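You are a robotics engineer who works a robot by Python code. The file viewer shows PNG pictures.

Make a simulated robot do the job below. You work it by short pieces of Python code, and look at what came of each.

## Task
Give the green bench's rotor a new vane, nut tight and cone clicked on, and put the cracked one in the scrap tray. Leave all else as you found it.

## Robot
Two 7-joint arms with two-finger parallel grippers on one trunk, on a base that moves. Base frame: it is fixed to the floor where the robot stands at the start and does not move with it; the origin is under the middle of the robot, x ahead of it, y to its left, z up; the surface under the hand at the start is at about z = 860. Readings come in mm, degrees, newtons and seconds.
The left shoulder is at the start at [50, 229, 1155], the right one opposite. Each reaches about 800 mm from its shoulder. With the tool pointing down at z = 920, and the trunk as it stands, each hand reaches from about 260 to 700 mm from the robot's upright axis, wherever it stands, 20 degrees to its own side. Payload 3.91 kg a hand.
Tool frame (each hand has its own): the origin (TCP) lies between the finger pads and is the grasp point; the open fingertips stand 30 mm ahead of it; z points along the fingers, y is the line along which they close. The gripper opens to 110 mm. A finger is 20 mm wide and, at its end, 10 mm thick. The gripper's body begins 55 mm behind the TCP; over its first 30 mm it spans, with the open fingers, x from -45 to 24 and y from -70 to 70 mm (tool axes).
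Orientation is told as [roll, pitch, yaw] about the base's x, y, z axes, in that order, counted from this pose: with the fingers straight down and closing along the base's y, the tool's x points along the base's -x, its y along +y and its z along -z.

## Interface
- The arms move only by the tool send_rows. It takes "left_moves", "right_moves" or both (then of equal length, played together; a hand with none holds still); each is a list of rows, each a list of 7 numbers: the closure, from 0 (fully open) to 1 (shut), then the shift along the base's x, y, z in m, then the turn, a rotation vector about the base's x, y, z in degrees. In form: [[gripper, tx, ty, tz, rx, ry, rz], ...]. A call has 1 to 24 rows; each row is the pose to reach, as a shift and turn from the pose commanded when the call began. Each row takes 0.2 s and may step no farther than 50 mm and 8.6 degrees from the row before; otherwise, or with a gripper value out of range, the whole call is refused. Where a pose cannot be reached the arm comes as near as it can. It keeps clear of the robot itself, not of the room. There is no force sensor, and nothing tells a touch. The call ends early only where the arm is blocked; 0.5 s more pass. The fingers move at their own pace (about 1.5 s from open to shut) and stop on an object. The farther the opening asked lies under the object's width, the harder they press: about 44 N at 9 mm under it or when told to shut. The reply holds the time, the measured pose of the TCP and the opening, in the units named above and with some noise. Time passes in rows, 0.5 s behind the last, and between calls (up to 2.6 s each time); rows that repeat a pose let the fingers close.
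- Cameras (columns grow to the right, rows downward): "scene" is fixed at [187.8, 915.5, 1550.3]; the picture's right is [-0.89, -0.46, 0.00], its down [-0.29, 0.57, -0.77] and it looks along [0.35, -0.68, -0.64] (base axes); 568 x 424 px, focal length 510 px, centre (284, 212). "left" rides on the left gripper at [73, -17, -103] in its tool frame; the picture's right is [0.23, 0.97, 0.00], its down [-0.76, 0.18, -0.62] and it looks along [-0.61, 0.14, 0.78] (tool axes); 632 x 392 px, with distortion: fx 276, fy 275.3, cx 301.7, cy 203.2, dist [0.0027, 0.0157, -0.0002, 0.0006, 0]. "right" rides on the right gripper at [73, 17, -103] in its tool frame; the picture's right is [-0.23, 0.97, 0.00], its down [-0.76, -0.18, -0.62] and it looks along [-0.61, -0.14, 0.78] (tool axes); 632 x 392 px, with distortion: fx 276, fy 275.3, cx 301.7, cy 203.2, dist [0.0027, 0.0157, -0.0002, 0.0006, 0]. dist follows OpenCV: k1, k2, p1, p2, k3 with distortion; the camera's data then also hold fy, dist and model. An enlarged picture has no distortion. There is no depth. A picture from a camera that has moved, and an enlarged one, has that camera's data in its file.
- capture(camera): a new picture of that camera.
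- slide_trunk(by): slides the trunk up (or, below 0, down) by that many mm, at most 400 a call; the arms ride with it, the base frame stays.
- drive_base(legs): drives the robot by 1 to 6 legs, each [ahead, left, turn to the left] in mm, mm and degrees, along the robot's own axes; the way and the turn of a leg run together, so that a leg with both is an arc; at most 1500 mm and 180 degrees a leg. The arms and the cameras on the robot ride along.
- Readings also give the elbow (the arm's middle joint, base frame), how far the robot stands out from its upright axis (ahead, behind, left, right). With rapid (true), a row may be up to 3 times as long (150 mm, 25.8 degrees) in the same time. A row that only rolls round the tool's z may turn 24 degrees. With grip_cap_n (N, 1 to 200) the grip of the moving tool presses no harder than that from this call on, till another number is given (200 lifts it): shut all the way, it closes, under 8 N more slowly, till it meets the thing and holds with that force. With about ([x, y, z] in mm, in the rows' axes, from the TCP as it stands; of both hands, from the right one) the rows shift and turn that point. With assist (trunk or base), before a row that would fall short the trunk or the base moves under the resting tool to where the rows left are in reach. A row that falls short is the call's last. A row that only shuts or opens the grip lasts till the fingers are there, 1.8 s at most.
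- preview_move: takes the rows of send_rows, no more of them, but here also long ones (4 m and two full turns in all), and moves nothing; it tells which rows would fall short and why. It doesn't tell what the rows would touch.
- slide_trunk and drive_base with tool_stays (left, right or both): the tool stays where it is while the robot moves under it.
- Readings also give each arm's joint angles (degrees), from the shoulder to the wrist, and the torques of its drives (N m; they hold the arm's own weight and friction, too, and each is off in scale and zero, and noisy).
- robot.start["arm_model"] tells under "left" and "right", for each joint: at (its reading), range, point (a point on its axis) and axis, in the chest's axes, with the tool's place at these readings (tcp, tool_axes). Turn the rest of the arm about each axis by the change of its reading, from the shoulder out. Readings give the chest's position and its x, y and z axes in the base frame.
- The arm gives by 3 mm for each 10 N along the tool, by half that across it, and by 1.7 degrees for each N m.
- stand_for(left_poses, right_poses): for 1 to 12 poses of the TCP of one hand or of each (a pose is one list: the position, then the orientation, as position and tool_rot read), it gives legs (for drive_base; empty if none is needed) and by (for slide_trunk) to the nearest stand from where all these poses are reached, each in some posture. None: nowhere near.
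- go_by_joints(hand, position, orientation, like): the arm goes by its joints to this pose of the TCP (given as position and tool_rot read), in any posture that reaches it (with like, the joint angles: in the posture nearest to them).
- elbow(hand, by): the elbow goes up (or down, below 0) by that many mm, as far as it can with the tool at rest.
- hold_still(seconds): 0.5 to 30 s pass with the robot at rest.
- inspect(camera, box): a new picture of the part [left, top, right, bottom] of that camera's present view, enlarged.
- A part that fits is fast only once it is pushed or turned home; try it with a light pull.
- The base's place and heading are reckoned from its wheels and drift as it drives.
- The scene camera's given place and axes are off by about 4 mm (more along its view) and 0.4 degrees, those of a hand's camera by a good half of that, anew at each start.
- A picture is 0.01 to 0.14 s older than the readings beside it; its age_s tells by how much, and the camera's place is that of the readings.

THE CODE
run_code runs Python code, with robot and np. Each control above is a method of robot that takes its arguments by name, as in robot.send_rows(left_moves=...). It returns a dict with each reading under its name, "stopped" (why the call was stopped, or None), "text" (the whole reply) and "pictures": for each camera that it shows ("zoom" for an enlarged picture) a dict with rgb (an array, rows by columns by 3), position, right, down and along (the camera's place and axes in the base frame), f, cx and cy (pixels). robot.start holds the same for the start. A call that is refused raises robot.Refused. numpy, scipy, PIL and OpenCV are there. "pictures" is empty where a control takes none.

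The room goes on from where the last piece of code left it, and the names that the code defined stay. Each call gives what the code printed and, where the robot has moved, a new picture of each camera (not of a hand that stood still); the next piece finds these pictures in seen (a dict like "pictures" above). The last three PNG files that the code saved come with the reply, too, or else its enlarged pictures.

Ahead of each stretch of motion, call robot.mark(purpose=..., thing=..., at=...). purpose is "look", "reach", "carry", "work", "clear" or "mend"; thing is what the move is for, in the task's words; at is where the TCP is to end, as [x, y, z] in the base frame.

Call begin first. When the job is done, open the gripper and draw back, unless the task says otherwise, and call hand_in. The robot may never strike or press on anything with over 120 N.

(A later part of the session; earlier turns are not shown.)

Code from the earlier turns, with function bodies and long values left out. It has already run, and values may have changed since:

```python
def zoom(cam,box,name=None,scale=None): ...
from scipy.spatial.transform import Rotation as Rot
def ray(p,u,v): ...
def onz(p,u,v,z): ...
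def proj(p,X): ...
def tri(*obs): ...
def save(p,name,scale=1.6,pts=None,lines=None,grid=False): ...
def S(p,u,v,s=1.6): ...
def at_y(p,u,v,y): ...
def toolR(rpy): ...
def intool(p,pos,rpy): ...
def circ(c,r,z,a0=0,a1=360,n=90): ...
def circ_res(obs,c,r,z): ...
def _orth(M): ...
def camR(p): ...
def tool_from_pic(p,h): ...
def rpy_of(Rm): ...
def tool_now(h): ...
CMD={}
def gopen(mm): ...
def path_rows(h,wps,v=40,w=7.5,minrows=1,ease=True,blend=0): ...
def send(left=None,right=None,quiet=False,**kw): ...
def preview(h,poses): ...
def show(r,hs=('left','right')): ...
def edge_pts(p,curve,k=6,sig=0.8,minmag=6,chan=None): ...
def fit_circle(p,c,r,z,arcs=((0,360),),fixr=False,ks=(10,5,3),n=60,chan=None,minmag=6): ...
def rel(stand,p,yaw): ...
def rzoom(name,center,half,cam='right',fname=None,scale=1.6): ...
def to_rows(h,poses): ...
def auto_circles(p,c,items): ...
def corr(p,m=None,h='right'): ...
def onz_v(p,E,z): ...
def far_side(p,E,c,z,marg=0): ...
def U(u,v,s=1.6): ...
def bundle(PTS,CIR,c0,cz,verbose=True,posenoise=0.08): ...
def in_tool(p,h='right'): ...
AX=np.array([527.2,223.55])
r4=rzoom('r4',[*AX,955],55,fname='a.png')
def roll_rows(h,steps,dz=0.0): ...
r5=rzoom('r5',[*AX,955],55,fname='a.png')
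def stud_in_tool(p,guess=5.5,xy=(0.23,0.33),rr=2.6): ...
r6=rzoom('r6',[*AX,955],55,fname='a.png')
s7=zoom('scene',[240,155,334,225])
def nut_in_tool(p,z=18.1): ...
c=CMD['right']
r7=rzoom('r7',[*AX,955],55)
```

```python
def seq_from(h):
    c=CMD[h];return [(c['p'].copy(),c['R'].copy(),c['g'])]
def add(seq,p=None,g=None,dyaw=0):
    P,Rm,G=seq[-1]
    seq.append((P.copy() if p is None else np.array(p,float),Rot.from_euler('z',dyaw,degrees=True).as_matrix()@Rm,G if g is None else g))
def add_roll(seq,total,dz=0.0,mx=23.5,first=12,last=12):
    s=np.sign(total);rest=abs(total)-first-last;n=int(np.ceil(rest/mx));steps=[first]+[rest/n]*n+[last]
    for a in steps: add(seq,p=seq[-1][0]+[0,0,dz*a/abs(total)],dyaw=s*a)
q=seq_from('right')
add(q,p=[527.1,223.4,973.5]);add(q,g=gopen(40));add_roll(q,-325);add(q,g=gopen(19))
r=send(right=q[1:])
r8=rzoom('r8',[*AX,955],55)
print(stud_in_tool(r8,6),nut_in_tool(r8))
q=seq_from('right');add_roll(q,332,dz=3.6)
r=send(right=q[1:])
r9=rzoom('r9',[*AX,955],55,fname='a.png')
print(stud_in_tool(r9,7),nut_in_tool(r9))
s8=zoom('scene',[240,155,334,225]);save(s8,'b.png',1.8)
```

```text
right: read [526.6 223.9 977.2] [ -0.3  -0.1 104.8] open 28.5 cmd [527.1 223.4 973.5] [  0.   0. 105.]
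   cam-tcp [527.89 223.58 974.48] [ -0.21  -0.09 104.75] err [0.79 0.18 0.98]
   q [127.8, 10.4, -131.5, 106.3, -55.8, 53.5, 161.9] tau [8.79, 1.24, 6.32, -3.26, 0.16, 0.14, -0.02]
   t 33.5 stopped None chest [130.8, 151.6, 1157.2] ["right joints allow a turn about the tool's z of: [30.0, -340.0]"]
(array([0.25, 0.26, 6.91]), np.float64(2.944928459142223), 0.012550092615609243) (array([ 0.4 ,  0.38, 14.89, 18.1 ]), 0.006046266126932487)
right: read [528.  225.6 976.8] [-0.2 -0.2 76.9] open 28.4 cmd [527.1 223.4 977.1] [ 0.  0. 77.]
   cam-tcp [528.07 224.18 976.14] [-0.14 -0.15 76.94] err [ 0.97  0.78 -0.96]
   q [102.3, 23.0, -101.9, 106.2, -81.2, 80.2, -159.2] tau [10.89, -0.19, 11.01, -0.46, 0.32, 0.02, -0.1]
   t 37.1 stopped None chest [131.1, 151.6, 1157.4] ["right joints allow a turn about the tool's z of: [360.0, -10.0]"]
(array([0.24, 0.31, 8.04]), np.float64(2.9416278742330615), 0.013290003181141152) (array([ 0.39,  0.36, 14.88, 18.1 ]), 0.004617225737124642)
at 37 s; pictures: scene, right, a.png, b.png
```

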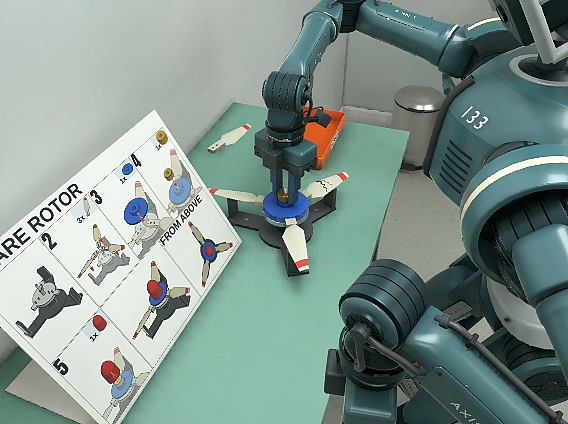

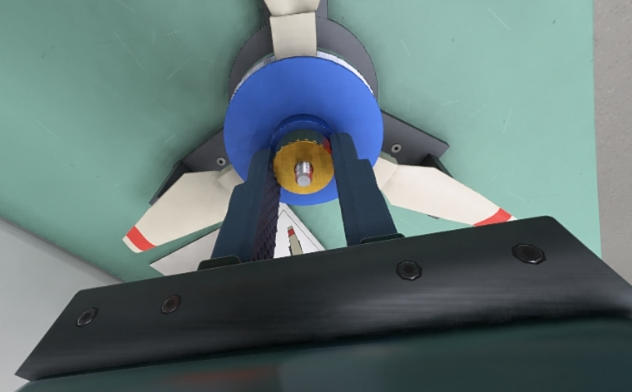

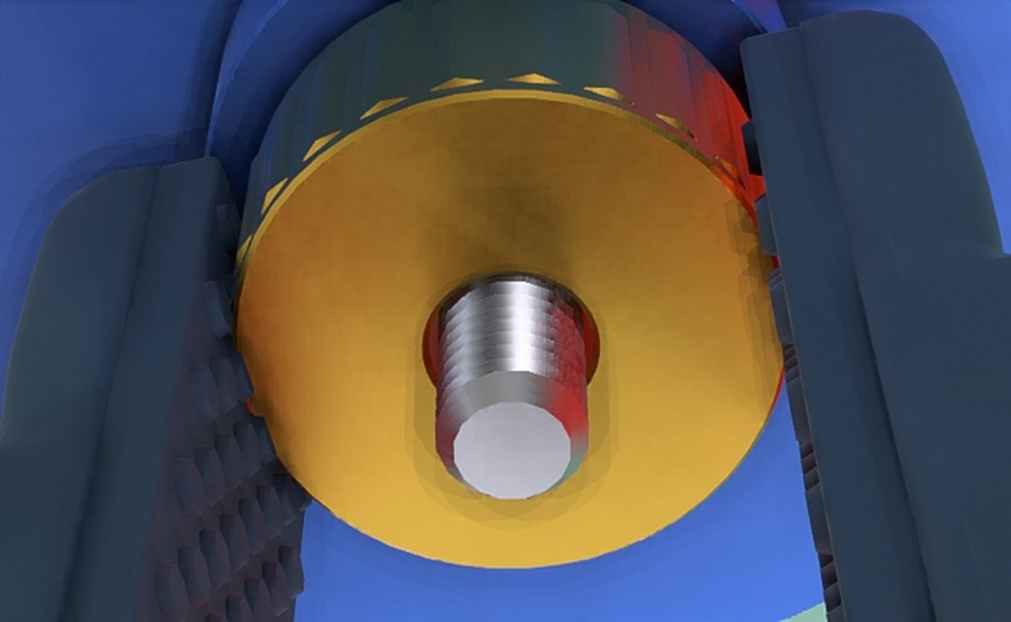

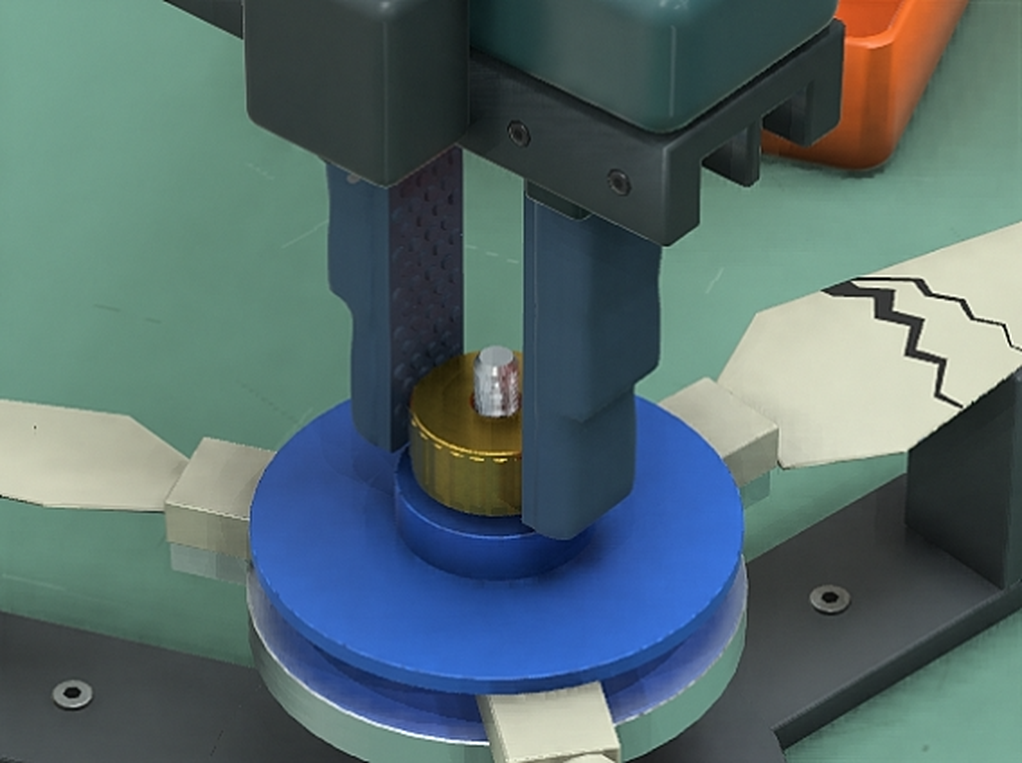

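```python
turned=652.0;zg=974.4;hist=[]
def unscrew_stroke():
    global turned,zg
    q=seq_from('right')
    add(q,p=[527.1,223.4,zg]);add(q,g=gopen(39));add_roll(q,-332);add(q,g=gopen(19))
    r=send(right=q[1:],quiet=True)
    a=rzoom('ua',[*AX,957],55);sa=stud_in_tool(a,8)[0];na=nut_in_tool(a)[0]
    q=seq_from('right');add_roll(q,332,dz=4.0)
    r=send(right=q[1:])
    b=rzoom('ub',[*AX,958],55,fname='a.png');sb=stud_in_tool(b,sa[2]+2)[0];nb=nut_in_tool(b)[0]
    turned+=332;zg+=1.15
    print('turned',turned,'stud',sa,sb,'nut',na,nb,'rise',sb[2]-sa[2]);hist.append((turned,sa,sb,na,nb))
    return sb[2]-sa[2],r
for i in range(2):
    rise,r=unscrew_stroke()
    if r['stopped'] or not 0.9<rise<1.45: break
s8=zoom('scene',[240,155,334,225]);save(s8,'b.png',1.8)
```

```text
right: read [527.8 223.9 977.2] [-0.1 -0.1 77.2] open 28.4 cmd [527.1 223.4 978.4] [ 0.  0. 77.]
   cam-tcp [528.01 223.22 975.62] [-0.29 -0.02 77.16] err [ 0.91 -0.18 -2.78]
   q [101.6, 23.3, -100.7, 106.4, -81.7, 81.3, -159.3] tau [10.77, 0.13, 11.81, 1.1, 0.63, -0.13, 0.03]
   t 45.3 stopped None chest [130.2, 150.4, 1155.0] ["right joints allow a turn about the tool's z of: [360.0, -10.0]"]
turned 984.0 stud [0.2  0.44 6.27] [0.21 0.43 7.39] nut [-0.81  0.29 14.97 18.1 ] [-0.83  0.26 14.95 18.1 ] rise 1.124368817884914
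right: read [527.6 223.9 981.9] [-0.3 -0.1 76.8] open 28.4 cmd [527.1  223.4  979.55] [ 0.  0. 77.]
   cam-tcp [528.39 223.61 979.93] [-0.14 -0.15 76.83] err [1.29 0.21 0.38]
   q [101.8, 23.2, -100.2, 106.1, -81.1, 81.8, -159.2] tau [10.2, -0.41, 9.11, -0.68, 0.0, -0.02, -0.02]
   t 53.7 stopped None chest [128.4, 151.8, 1154.9] ["right joints allow a turn about the tool's z of: [360.0, -10.0]"]
turned 1316.0 stud [0.22 0.38 8.66] [ 0.3   0.03 11.61] nut [ 0.01  0.32 14.95 18.1 ] [ 0.    0.32 14.92 18.1 ] rise 2.9458830170032115
at 54 s; pictures: scene, right, a.png, b.png
```

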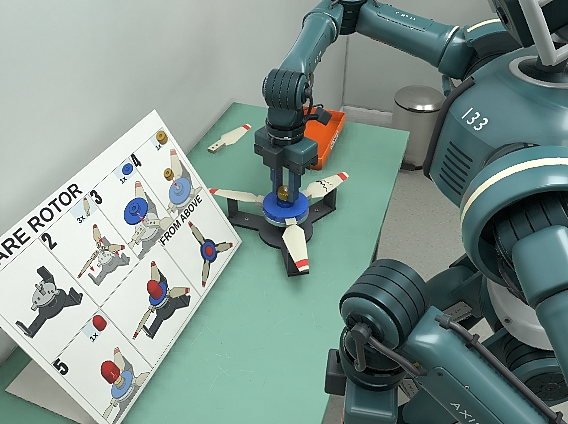

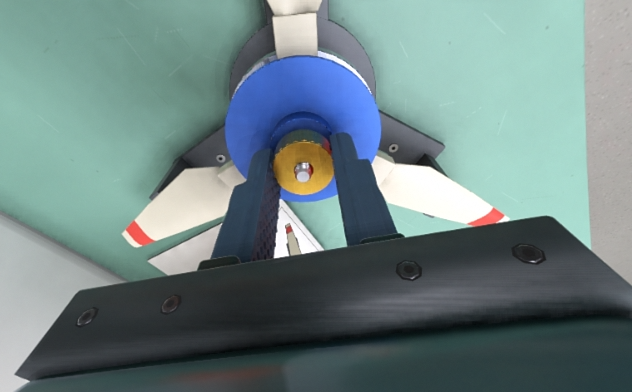

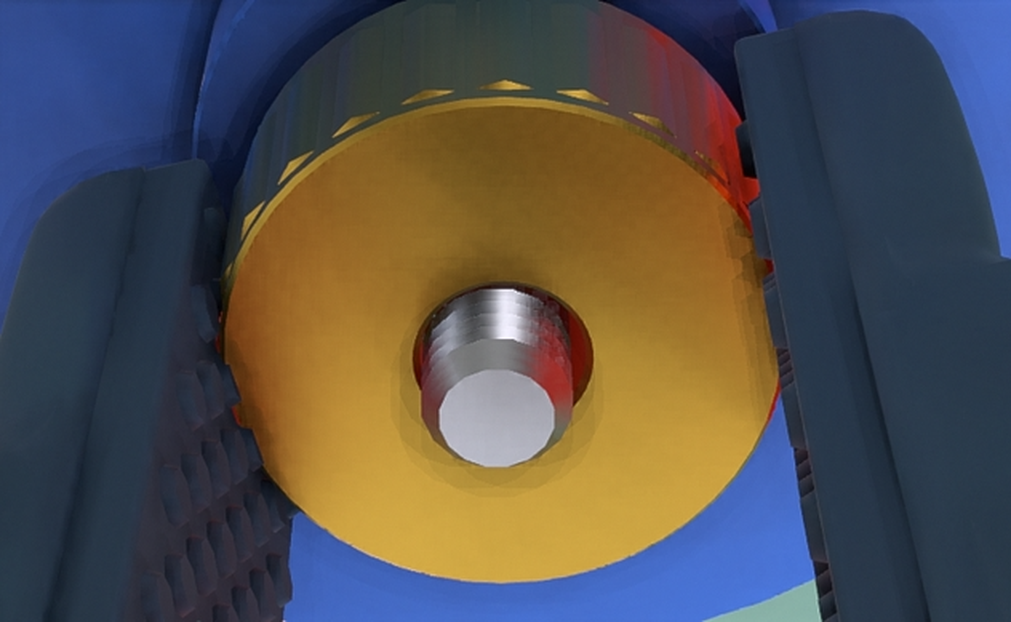

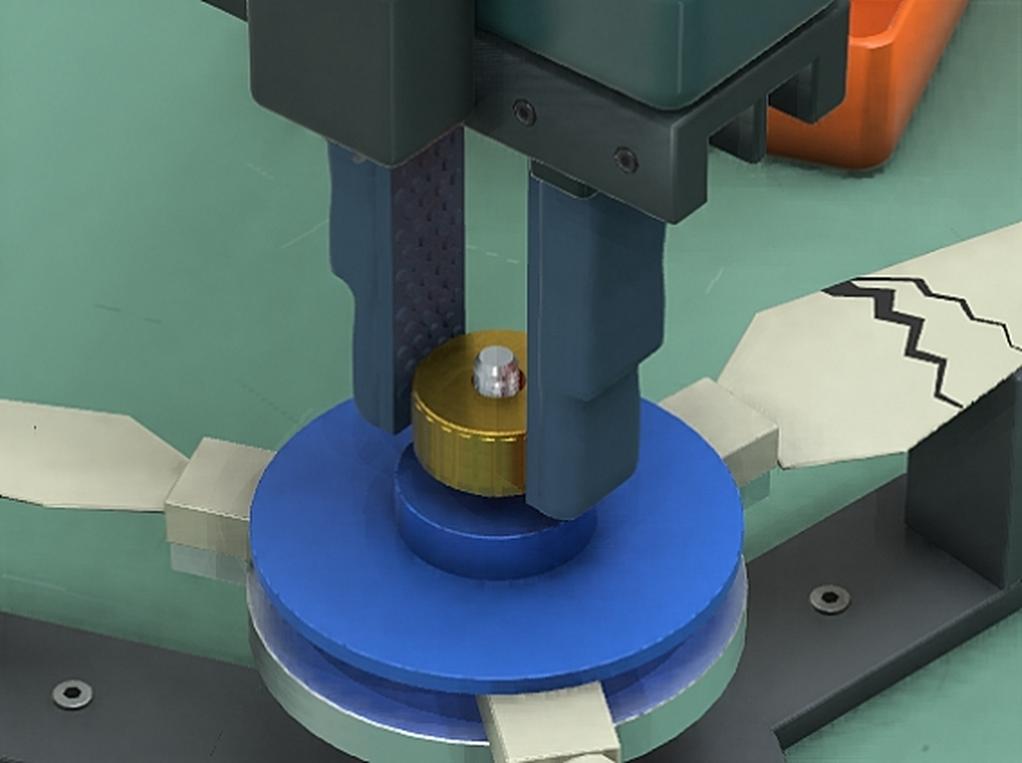

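```python
NUT_SPOT=np.array([685.,128.])
ps=path_rows('right',[([526.9,223.3,1012],None,None)],v=11,ease=False)
save_c=dict(CMD['right']);CMD['right']=dict(p=ps[-1][0],R=ps[-1][1],g=ps[-1][2])
ps2=path_rows('right',[([545,212,1024],[0,0,72],None),([670,137,985],[0,0,45],None),([*NUT_SPOT,945],[0,0,40],None),([*NUT_SPOT,900],None,None)],v=36)
CMD['right']=save_c
ps=ps+ps2+[(np.array([*NUT_SPOT,z]),ps2[-1][1],ps2[-1][2]) for z in(895,892,890.8)]
print(len(ps),preview('right',ps))
robot.mark(purpose='carry',thing='nut',at=[*NUT_SPOT,891])
r=send(right=ps)
n1=rzoom('n1',[*NUT_SPOT,872],80,fname='a.png')
print(nut_in_tool(n1))
s9=rzoom('s9',[*NUT_SPOT,875],47,cam='scene',fname='b.png',scale=1.8)
```

```text
15 every row is in reach
right: read [685. 129. 891.] [ 0.1  0.1 40.4] open 28.4 cmd [685.  128.  890.8] [ 0.  0. 40.]
   cam-tcp [684.56 129.87 891.01] [ 0.18  0.26 40.2 ] err [-0.44  1.87  0.21]
   q [91.9, 33.0, -106.9, 82.4, -85.9, 74.7, -155.3] tau [11.83, -0.44, 8.51, -0.22, -0.03, -0.03, 0.1]
   t 57.0 stopped None chest [130.0, 151.4, 1157.1] ["right joints allow a turn about the tool's z of: [330.0, -10.0]"]
(array([-0.01,  0.32, 14.86, 18.1 ]), 0.00405286255516657)
at 57 s; pictures: scene, right, a.png, b.png
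```

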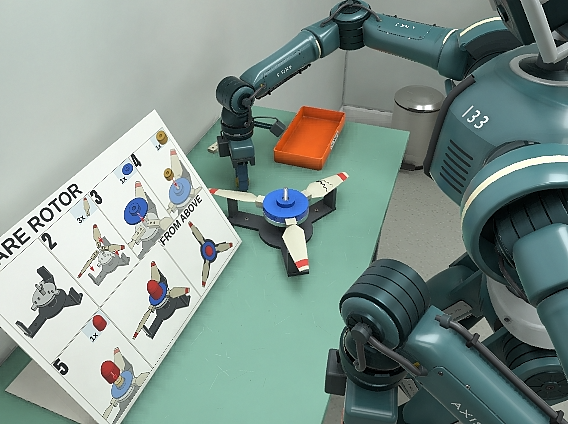

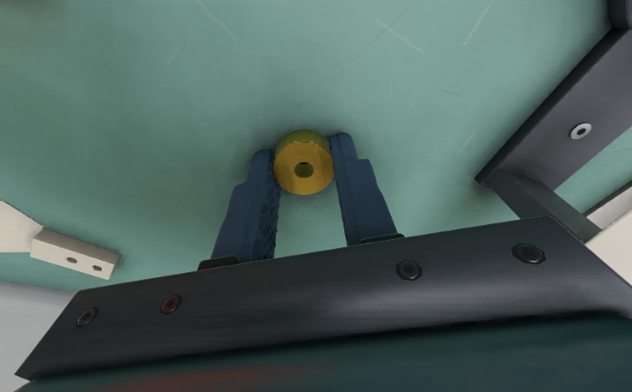

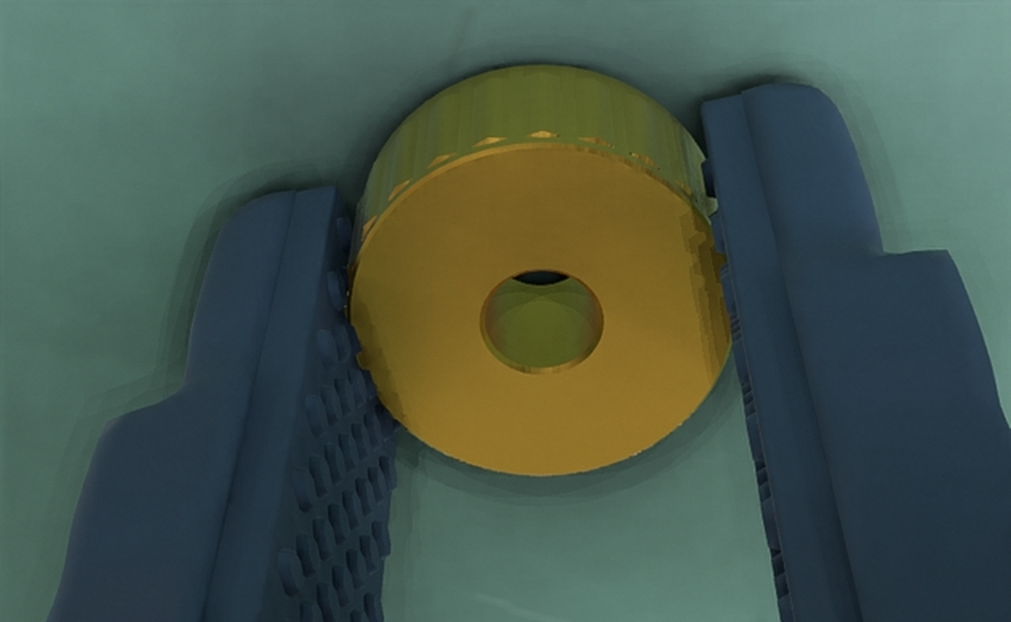

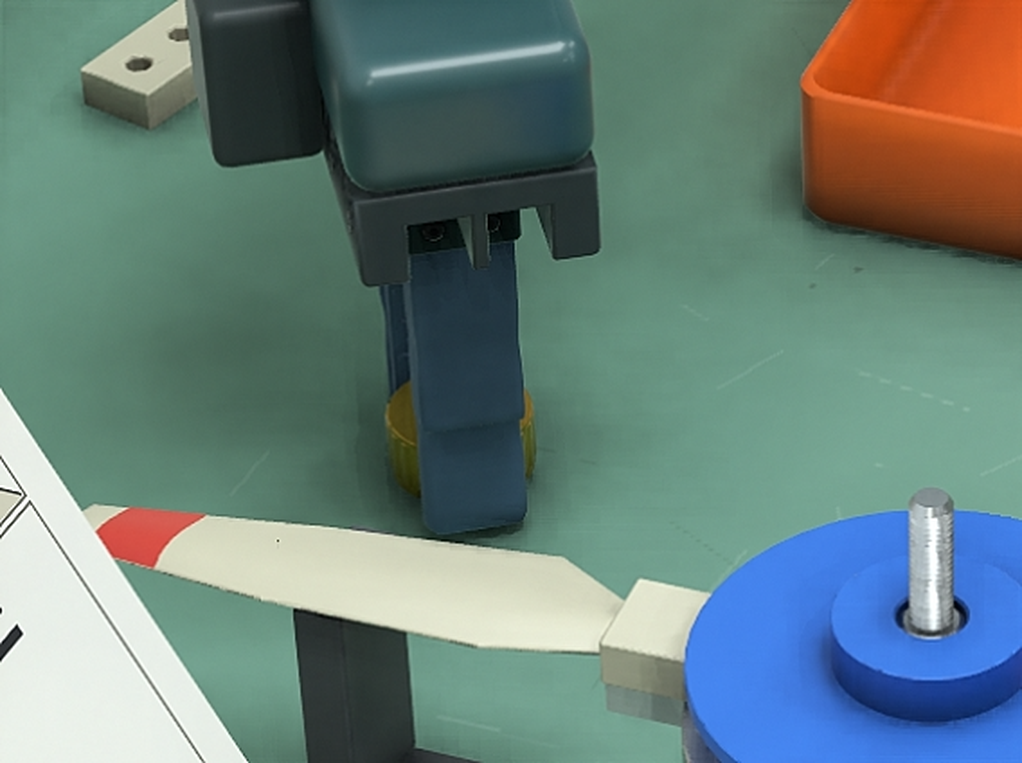

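```python
nv1=rzoom('nv1',[818,35,865],70,fname='c.png')
n1w=rzoom('n1w',[*NUT_SPOT,872],300)
nut_set=dict(CMD['right'])
robot.mark(purpose='clear',thing='nut',at=[*NUT_SPOT,950])
q=seq_from('right');add(q,g=gopen(44))
r=send(right=q[1:],quiet=True)
n2=rzoom('n2',[*NUT_SPOT,872],80);print(nut_in_tool(n2))
robot.mark(purpose='reach',thing='disc',at=[527,223.4,963])
ps=path_rows('right',[([*NUT_SPOT,930],None,None),([660,143,985],[0,0,30],gopen(50)),([550,210,1018],[0,0,0],gopen(52)),([527.1,223.4,1005],[0,0,-8],gopen(52))],v=38,w=8)
r=send(right=ps)
d1=rzoom('d1',[*AX,940],130,fname='a.png')
def loc_in_tool(p,c,r,z,chan=None,arcs=((0,360),),ks=(14,7,3),minmag=4):
    t,Rm=p['tool'];x,E,e=fit_circle(corr(p),c,r,z,chan=chan,arcs=arcs,ks=ks,minmag=minmag)
    return x,Rm.T@(np.r_[x[:2],z]-t),e
print(loc_in_tool(d1,AX,43.8,931.6,[-1,0,1]))
print(loc_in_tool(d1,AX,3,968))
```

```text
(array([ 1.78,  1.  , 14.67, 18.1 ]), 0.005139177925829408)
right: read [ 526.9  223.5 1006. ] [ 0.2  0.2 -8. ] open 52.2 cmd [ 527.1  223.4 1005. ] [ 0.  0. -8.]
   cam-tcp [ 527.03  223.33 1005.11] [ 0.2   0.1  -8.14] err [-0.07 -0.07  0.11]
   q [107.5, 23.0, -102.8, 106.0, -75.9, 80.1, -75.5] tau [9.52, -0.02, 8.73, -1.53, 0.08, -0.07, 0.03]
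   t 60.2 stopped None chest [129.8, 150.4, 1157.4] ["right joints allow a turn about the tool's z of: [280.0, -90.0]"]
(array([528.84, 224.15,  43.82, 931.6 ]), array([-1.81,  0.8 , 73.51]), 0.033969441208640205)
(array([529.1 , 224.  ,   2.96, 968.  ]), array([-2.02,  0.82, 37.11]), 0.01048935103493287)
at 60 s; pictures: scene, right, c.png, a.png
```

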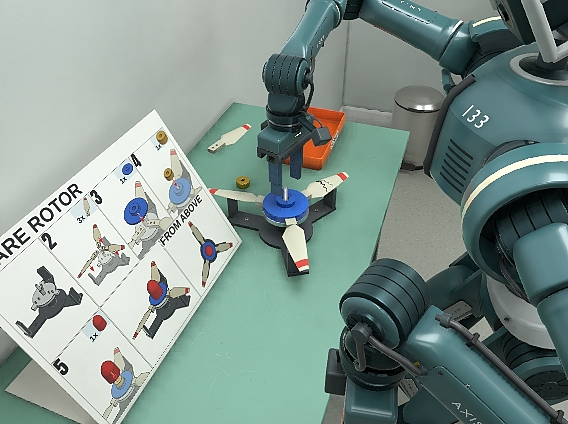

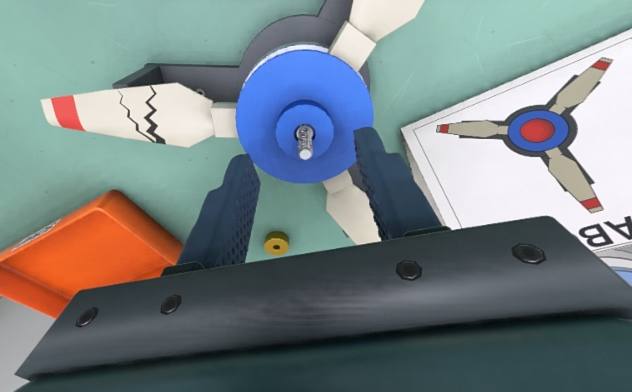

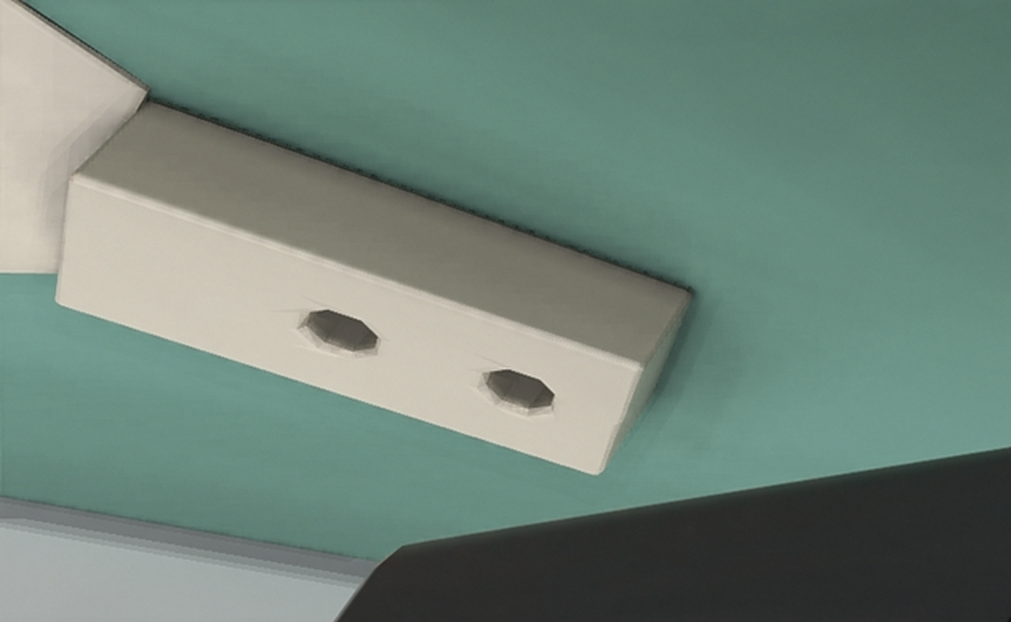

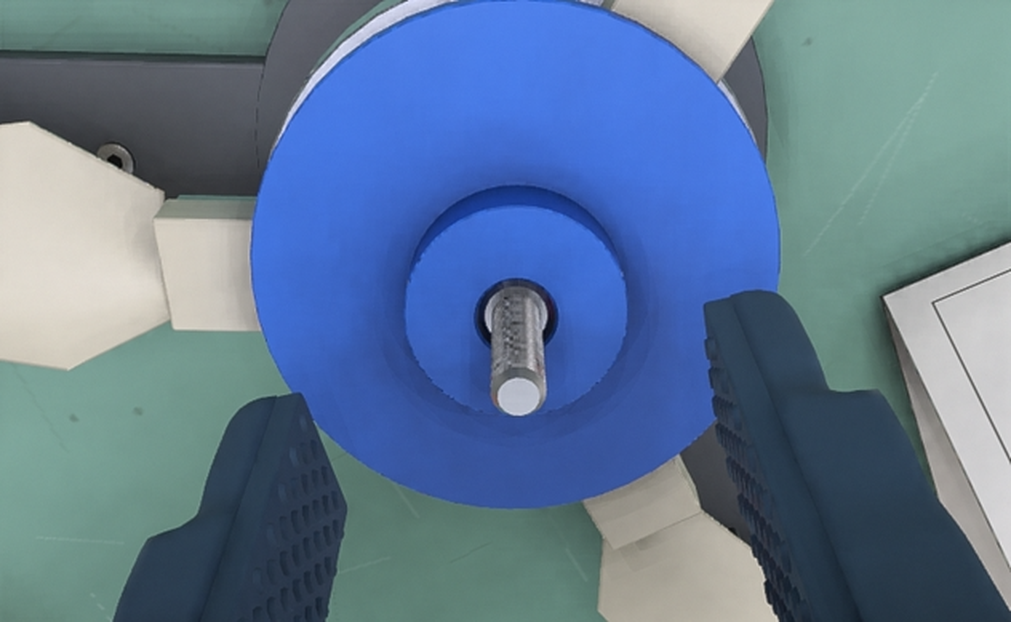

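```python
ps=path_rows('right',[([528.8,223.6,980],None,gopen(50)),([528.8,223.6,963.2],None,gopen(48))],v=14)
ps.append((ps[-1][0],ps[-1][1],gopen(25)))
r=send(right=ps)
d2=rzoom('d2',[*AX,938],130,fname='a.png')
print(loc_in_tool(d2,AX,43.8,931.6,[-1,0,1]))
print(loc_in_tool(d2,AX,3,968,ks=(25,10,4),minmag=2))
s10=zoom('scene',[240,155,334,225]);save(s10,'b.png',1.8)
```

```text
right: read [528.6 223.2 965.2] [ 0.2  0.2 -7.9] open 34.7 cmd [528.8 223.6 963.2] [ 0.  0. -8.]
   cam-tcp [528.66 223.54 963.63] [ 0.11  0.03 -8.06] err [-0.14 -0.06  0.43]
   q [103.4, 22.4, -105.7, 106.1, -80.7, 76.6, -74.8] tau [10.19, 0.42, 8.52, -1.07, 0.09, 0.0, 0.08]
   t 62.2 stopped None chest [129.8, 150.5, 1157.4] ["right joints allow a turn about the tool's z of: [270.0, -90.0]"]
(array([528.73, 223.94,  43.68, 931.6 ]), array([-0.03,  0.35, 32.03]), 0.03259442918265165)
(array([528.79, 223.63,   2.97, 968.  ]), array([-0.11,  0.12, -4.37]), 0.034809712928227876)
at 62 s; pictures: scene, right, a.png, b.png
```

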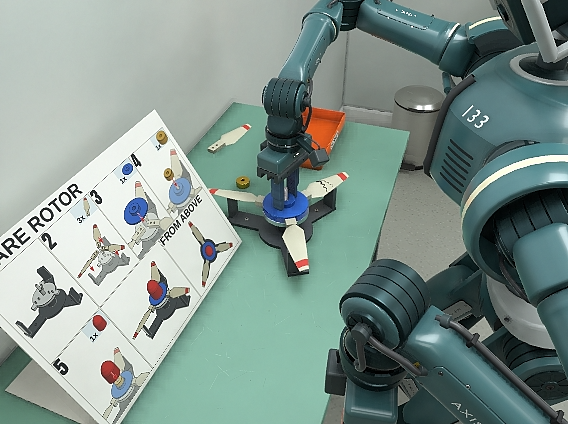

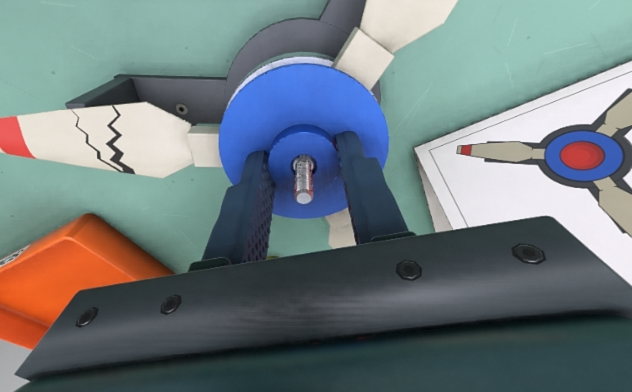

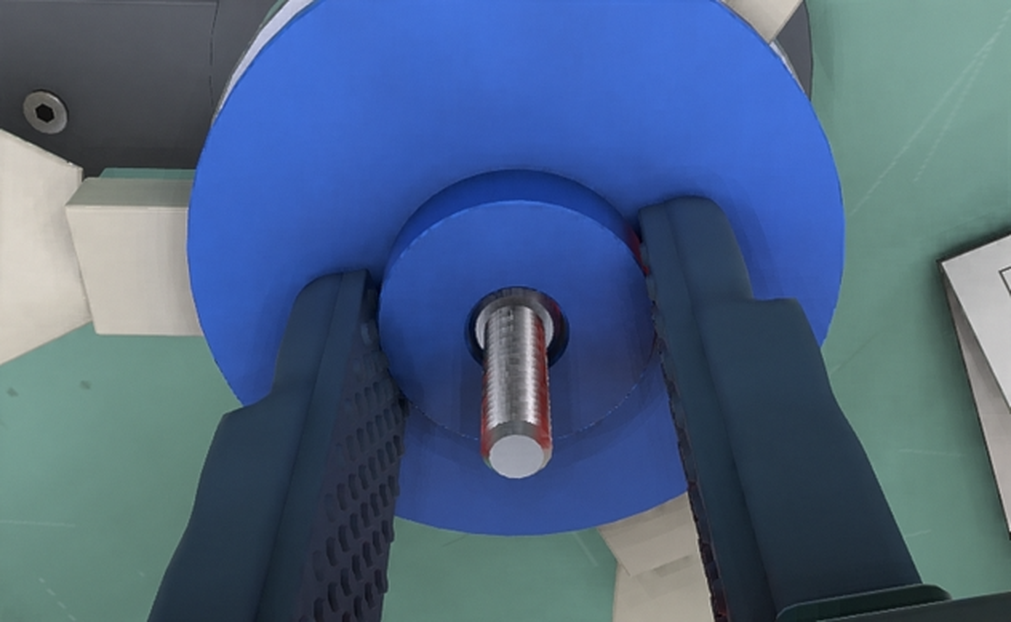

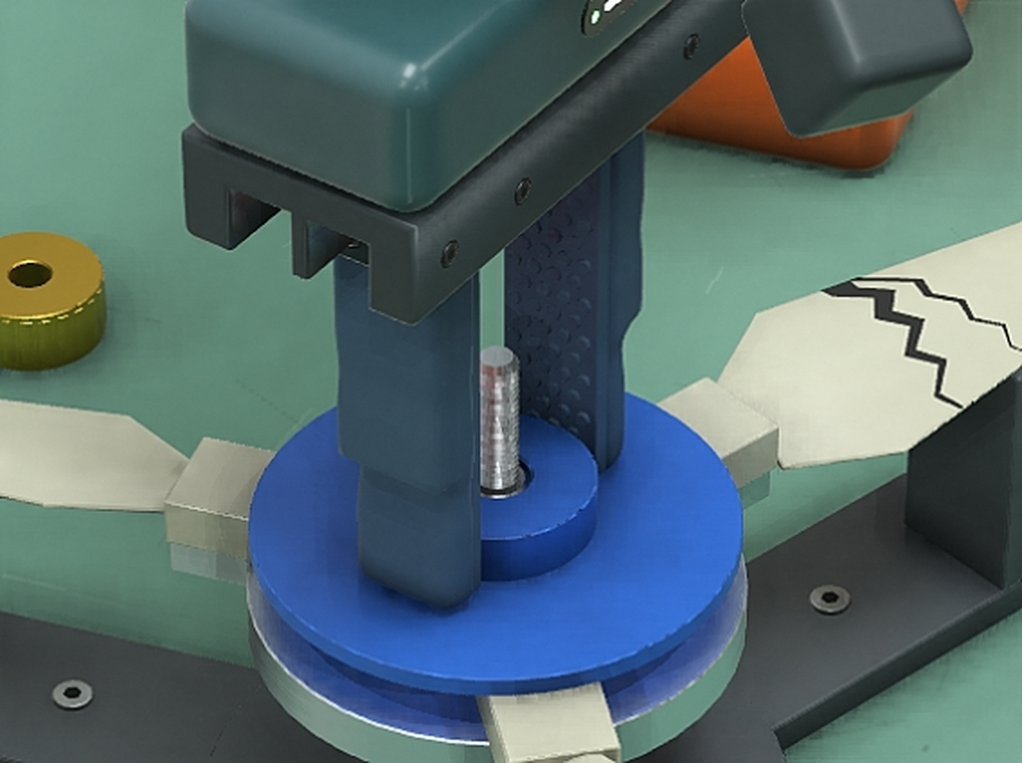

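```python
disc_grasp=dict(CMD['right'])
DISC_SPOT=np.array([598.,98.])
ps=path_rows('right',[([528.8,223.6,975],None,None)],v=6,ease=False)
ps+=[(np.array([528.8,223.6,z]),ps[-1][1],ps[-1][2]) for z in(986,1000,1014)]
save_c=dict(CMD['right']);CMD['right']=dict(p=ps[-1][0],R=ps[-1][1],g=ps[-1][2])
ps2=path_rows('right',[([535,212,1026],[0,0,-14],None),([592,110,1010],[0,0,-45],None),([*DISC_SPOT,970],[0,0,-55],None),([*DISC_SPOT,915],[0,0,-60],None)],v=36)
CMD['right']=save_c
ps=ps+ps2
print(len(ps),preview('right',ps))
robot.mark(purpose='carry',thing='disc',at=[*DISC_SPOT,894])
r=send(right=ps)
d3=rzoom('d3',[*DISC_SPOT,885],130,fname='a.png')
s11=zoom('scene',[240,155,334,225]);save(s11,'b.png',1.8)
s12=rzoom('s12',[*DISC_SPOT,885],47,cam='scene',fname='c.png',scale=1.8)
```

```text
15 every row is in reach
right: read [598.1  98.3 916.3] [ -0.2  -0.1 -60.1] open 34.7 cmd [598.  98. 915.] [  0.   0. -60.]
   cam-tcp [598.63  97.56 915.8 ] [ -0.17  -0.04 -60.02] err [ 0.63 -0.44  0.8 ]
   q [102.8, 42.8, -115.5, 108.0, -85.8, 71.5, -41.1] tau [9.05, -0.73, 8.43, -0.08, 0.0, -0.07, 0.08]
   t 65.6 stopped None chest [129.6, 151.4, 1157.1] ["right joints allow a turn about the tool's z of: [210.0, -130.0]"]
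at 66 s; pictures: scene, right, a.png, b.png, c.png
```

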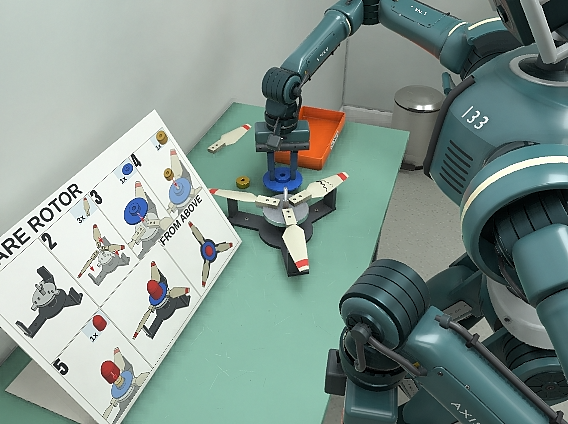

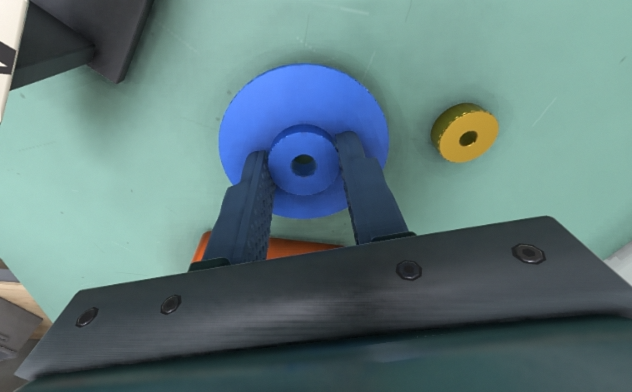

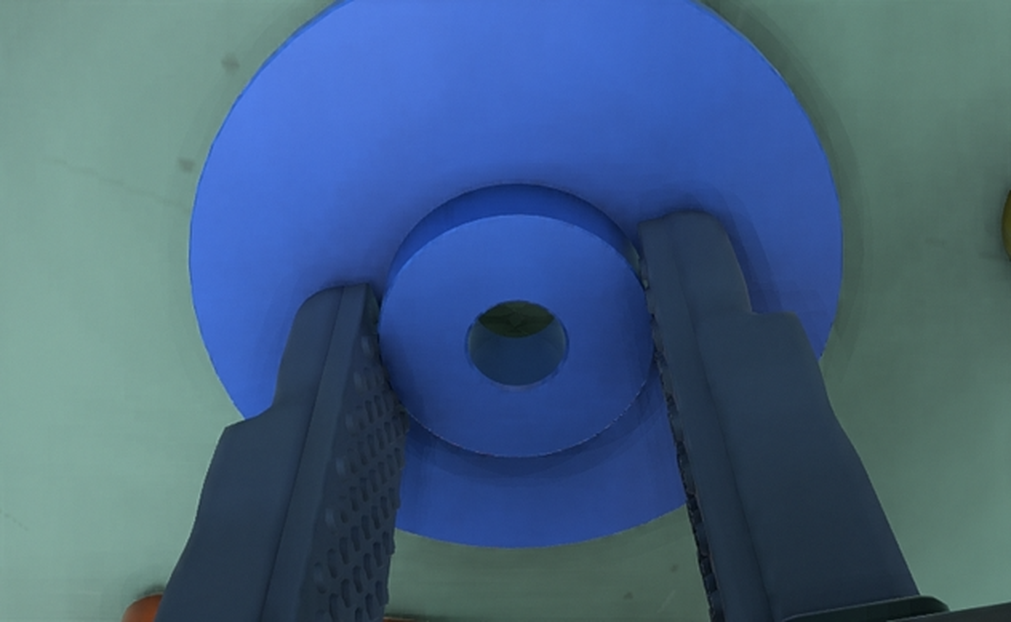

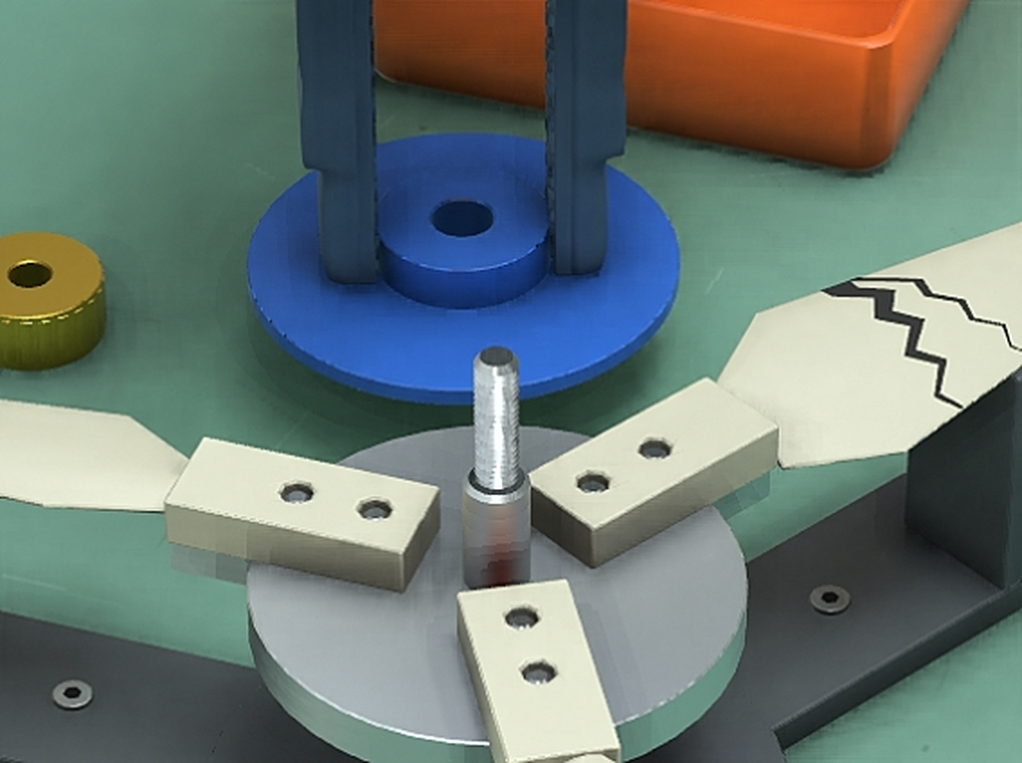

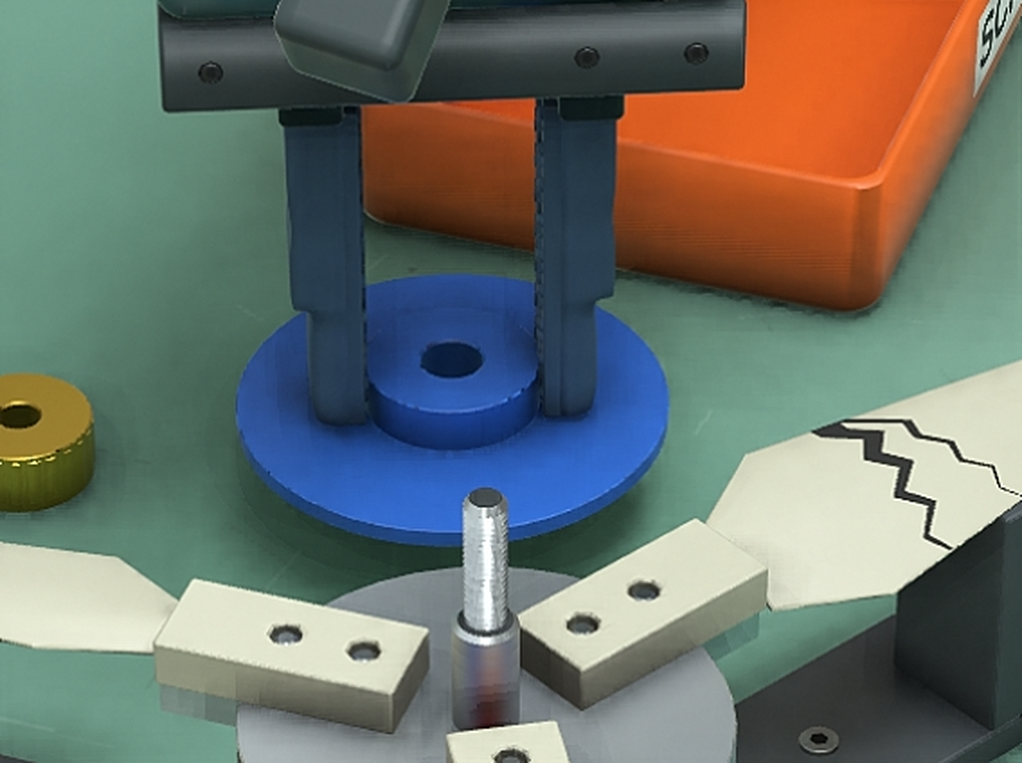

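```python
n3=rzoom('n3',[*NUT_SPOT,872],53)
x,E,e=fit_circle(corr(n3),NUT_SPOT+[-1,1],14.93,871,chan=[1,0,-1],arcs=[(-80,100)],ks=(40,20,8,4));print(x,e)
o=corr(n3)['position'];k=14.93/x[2];print('nut top',o+k*(np.r_[x[:2],871]-o))
x,E,e=fit_circle(in_tool(d3),(0,0.3),43.8,32,chan=[-1,0,1],ks=(14,7,3));print('disc in tool',x,e)
ps=[(np.array([*DISC_SPOT,z]),CMD['right']['R'],CMD['right']['g']) for z in(905,898,894.5,892.6)]
r=send(right=ps)
d4=rzoom('d4',[*DISC_SPOT,862],130)
x,E,e=fit_circle(in_tool(d4),(0,0.3),43.8,32,chan=[-1,0,1],ks=(14,7,3));print('disc in tool',x,e)
disc_set=dict(CMD['right'])
robot.mark(purpose='clear',thing='disc',at=[*DISC_SPOT,950])
q=seq_from('right');add(q,g=gopen(48))
r=send(right=q[1:])
d5=rzoom('d5',[*DISC_SPOT,862],130)
x,E,e=fit_circle(in_tool(d5),(0,0.3),43.8,32,chan=[-1,0,1],ks=(14,7,3));print('disc in tool',x,e)
save(d5,'a.png')
```

```text
[684.53 126.39  14.92 871.  ] 0.01402523029047309
nut top [684.57 126.38 870.94]
disc in tool [-0.03  0.31 43.69 32.  ] 0.026299105093514186
right: read [598.5  98.3 893.9] [ -0.2   0.1 -59.9] open 34.7 cmd [598.   98.  892.6] [  0.   0. -60.]
   cam-tcp [598.85  97.61 893.79] [ -0.16  -0.03 -59.92] err [ 0.85 -0.39  1.19]
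   q [100.2, 42.1, -116.4, 107.1, -88.2, 69.4, -40.8] tau [9.02, -0.55, 8.1, 0.18, -0.01, -0.14, 0.06]
   t 66.7 stopped None chest [129.4, 151.3, 1157.1] ["right joints allow a turn about the tool's z of: [210.0, -130.0]"]
disc in tool [-0.05  0.29 43.68 32.  ] 0.030886155354004075
right: read [598.5  98.3 893.8] [ -0.1   0.1 -59.9] open 48.5 cmd [598.   98.  892.6] [  0.   0. -60.]
   cam-tcp [598.88  97.65 893.67] [ -0.14  -0.02 -59.93] err [ 0.88 -0.35  1.07]
   q [100.2, 42.2, -116.4, 107.2, -88.2, 69.3, -40.8] tau [9.86, -1.18, 8.89, -0.22, 0.14, 0.05, 0.0]
   t 67.3 stopped None chest [129.6, 151.3, 1157.0] ["right joints allow a turn about the tool's z of: [210.0, -130.0]"]
disc in tool [ 0.1   0.42 43.63 32.  ] 0.03694369046428392
at 67 s; pictures: scene, right, a.png
```

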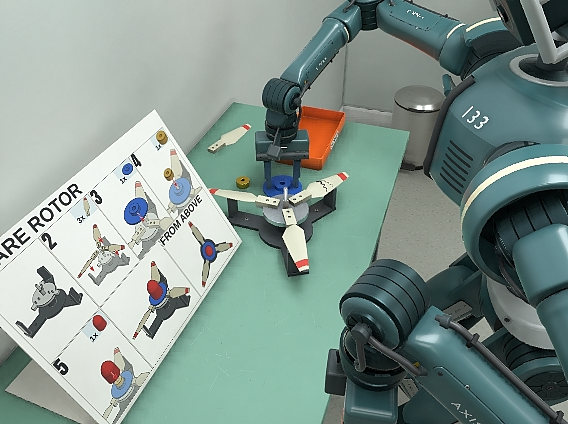

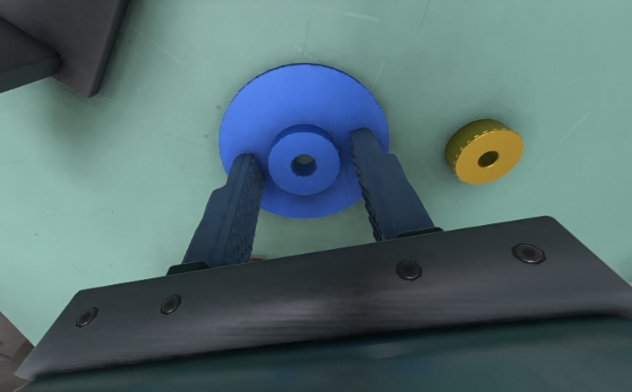

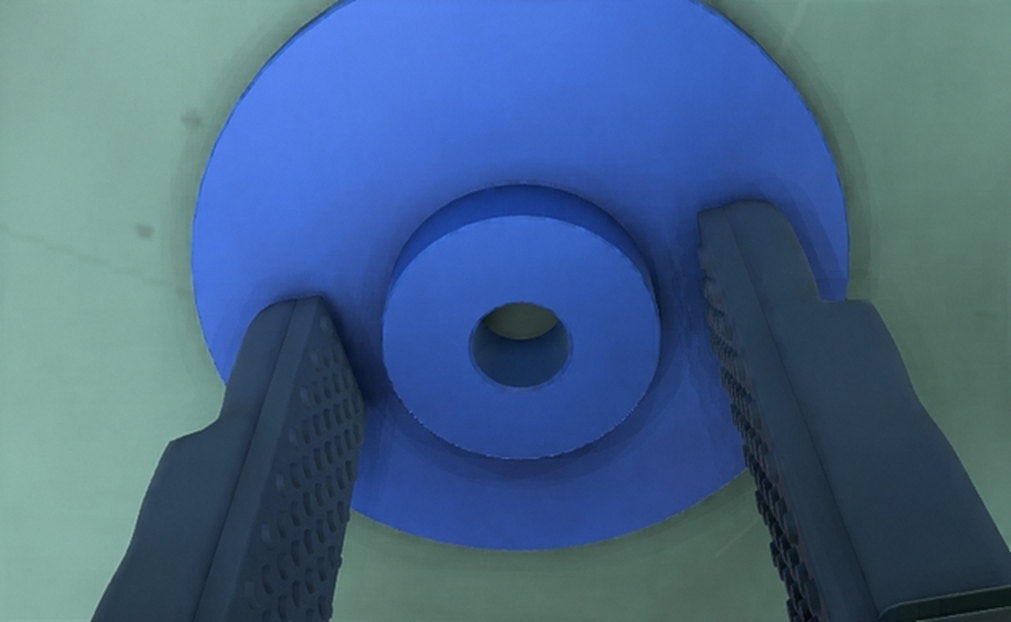

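```python
TABLE=857.3
ang=-112.9;ev=np.array([np.cos(np.radians(ang)),np.sin(np.radians(ang))])
GV=np.array([527.6,223.6])+48*ev;print(GV)
robot.mark(purpose='reach',thing='cracked vane',at=[*GV,948.5])
ps=path_rows('right',[([*DISC_SPOT,925],None,None),([585,110,985],[0,0,-72],gopen(44)),([525,165,998],[0,0,-106],gopen(38)),([*GV,978],[0,0,ang],gopen(38))],v=36,w=8)
r=send(right=ps)
v1=rzoom('v1',[*(AX+30*ev),927],85,fname='a.png')
```

```text
[508.92 179.38]
right: read [509.8 183.4 977.7] [  -0.1   -0.2 -112.9] open 39.2 cmd [508.92 179.38 978.  ] [   0.     0.  -112.9]
   cam-tcp [509.3  180.07 976.97] [  -0.03   -0.05 -112.85] err [ 0.38  0.69 -1.03]
   q [112.0, 28.4, -111.6, 116.0, -76.6, 72.4, 31.1] tau [9.13, 0.48, 8.27, -0.82, 0.09, -0.04, -0.01]
   t 69.8 stopped None chest [130.1, 150.9, 1157.3] ["right joints allow a turn about the tool's z of: [160.0, -200.0]"]
at 70 s; pictures: scene, right, a.png
```

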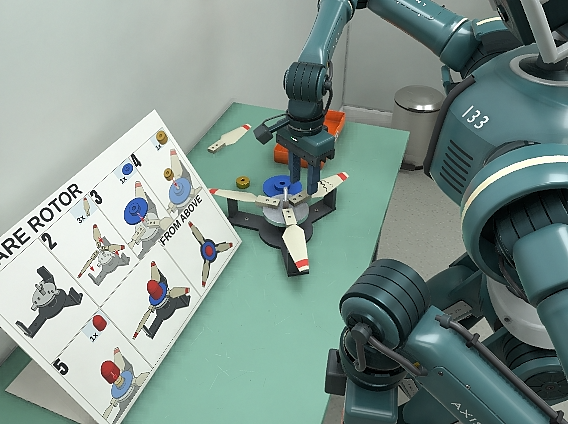

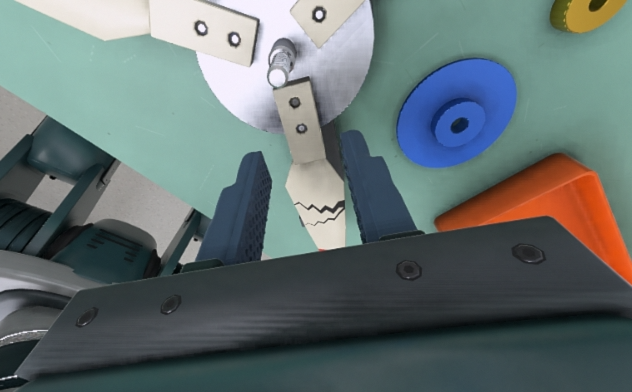

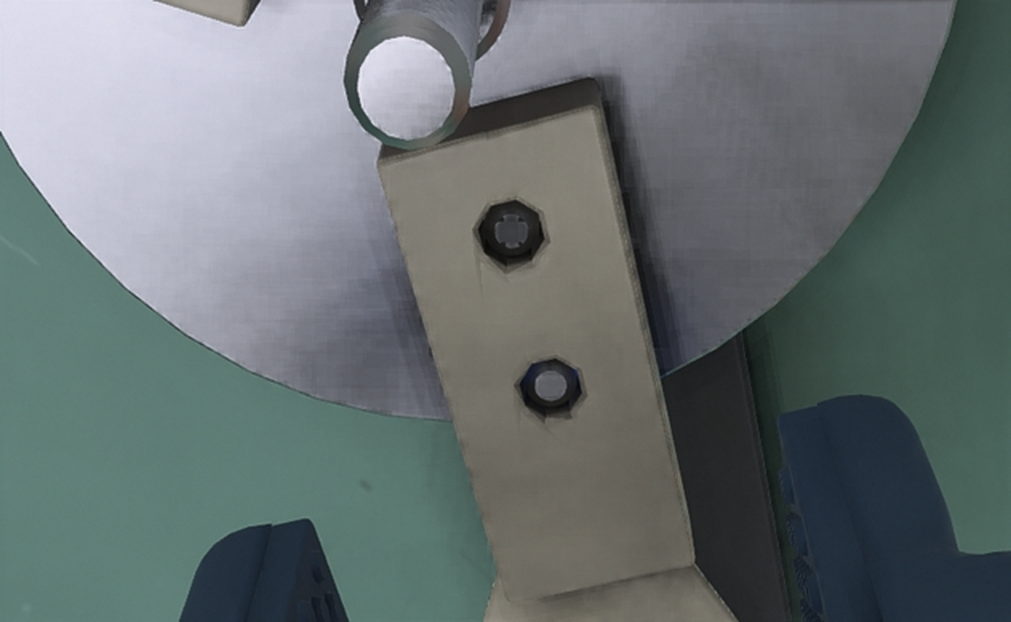

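```python
q=in_tool(v1)
zt=v1['tool'][0][2]-927
for nm,uv in [('in-',(378,165)),('in+',(602,106)),('out+',(694,563)),('out-',(508,601)),('h1',(511,234)),('h2',(551,388)),('p1',(511,231)),('p2',(550,386))]:
    print(nm,onz(*S(q,*uv),zt))
print('stud',fit_circle(q,onz(*S(q,406,88),zt-41)[:2],3,zt-41,ks=(8,4))[0::2])
print('hub',fit_circle(q,[48,0.3],44,zt+10,arcs=[(110,160),(200,250)],ks=(20,8,4))[0::2])
print('bottom corner',onz(*S(q,594,78),zt+10))
```

```text
in- [30.51 -8.49 49.97]
in+ [30.6  11.31 49.97]
out+ [-14.08  10.82  49.97]
out- [-13.85  -8.52  49.97]
h1 [22.09  1.16 49.97]
h2 [ 7.36  1.2  49.97]
p1 [22.34  1.23 49.97]
p2 [ 7.57  1.16 49.97]
stud (array([44.9 ,  1.23,  2.92,  8.97]), 0.013485172208960172)
hub (array([45.09,  1.45, 44.44, 59.97]), 0.048643926746127164)
bottom corner [30.51 10.84 59.97]
at 70 s; pictures: none, as the robot has not moved
```

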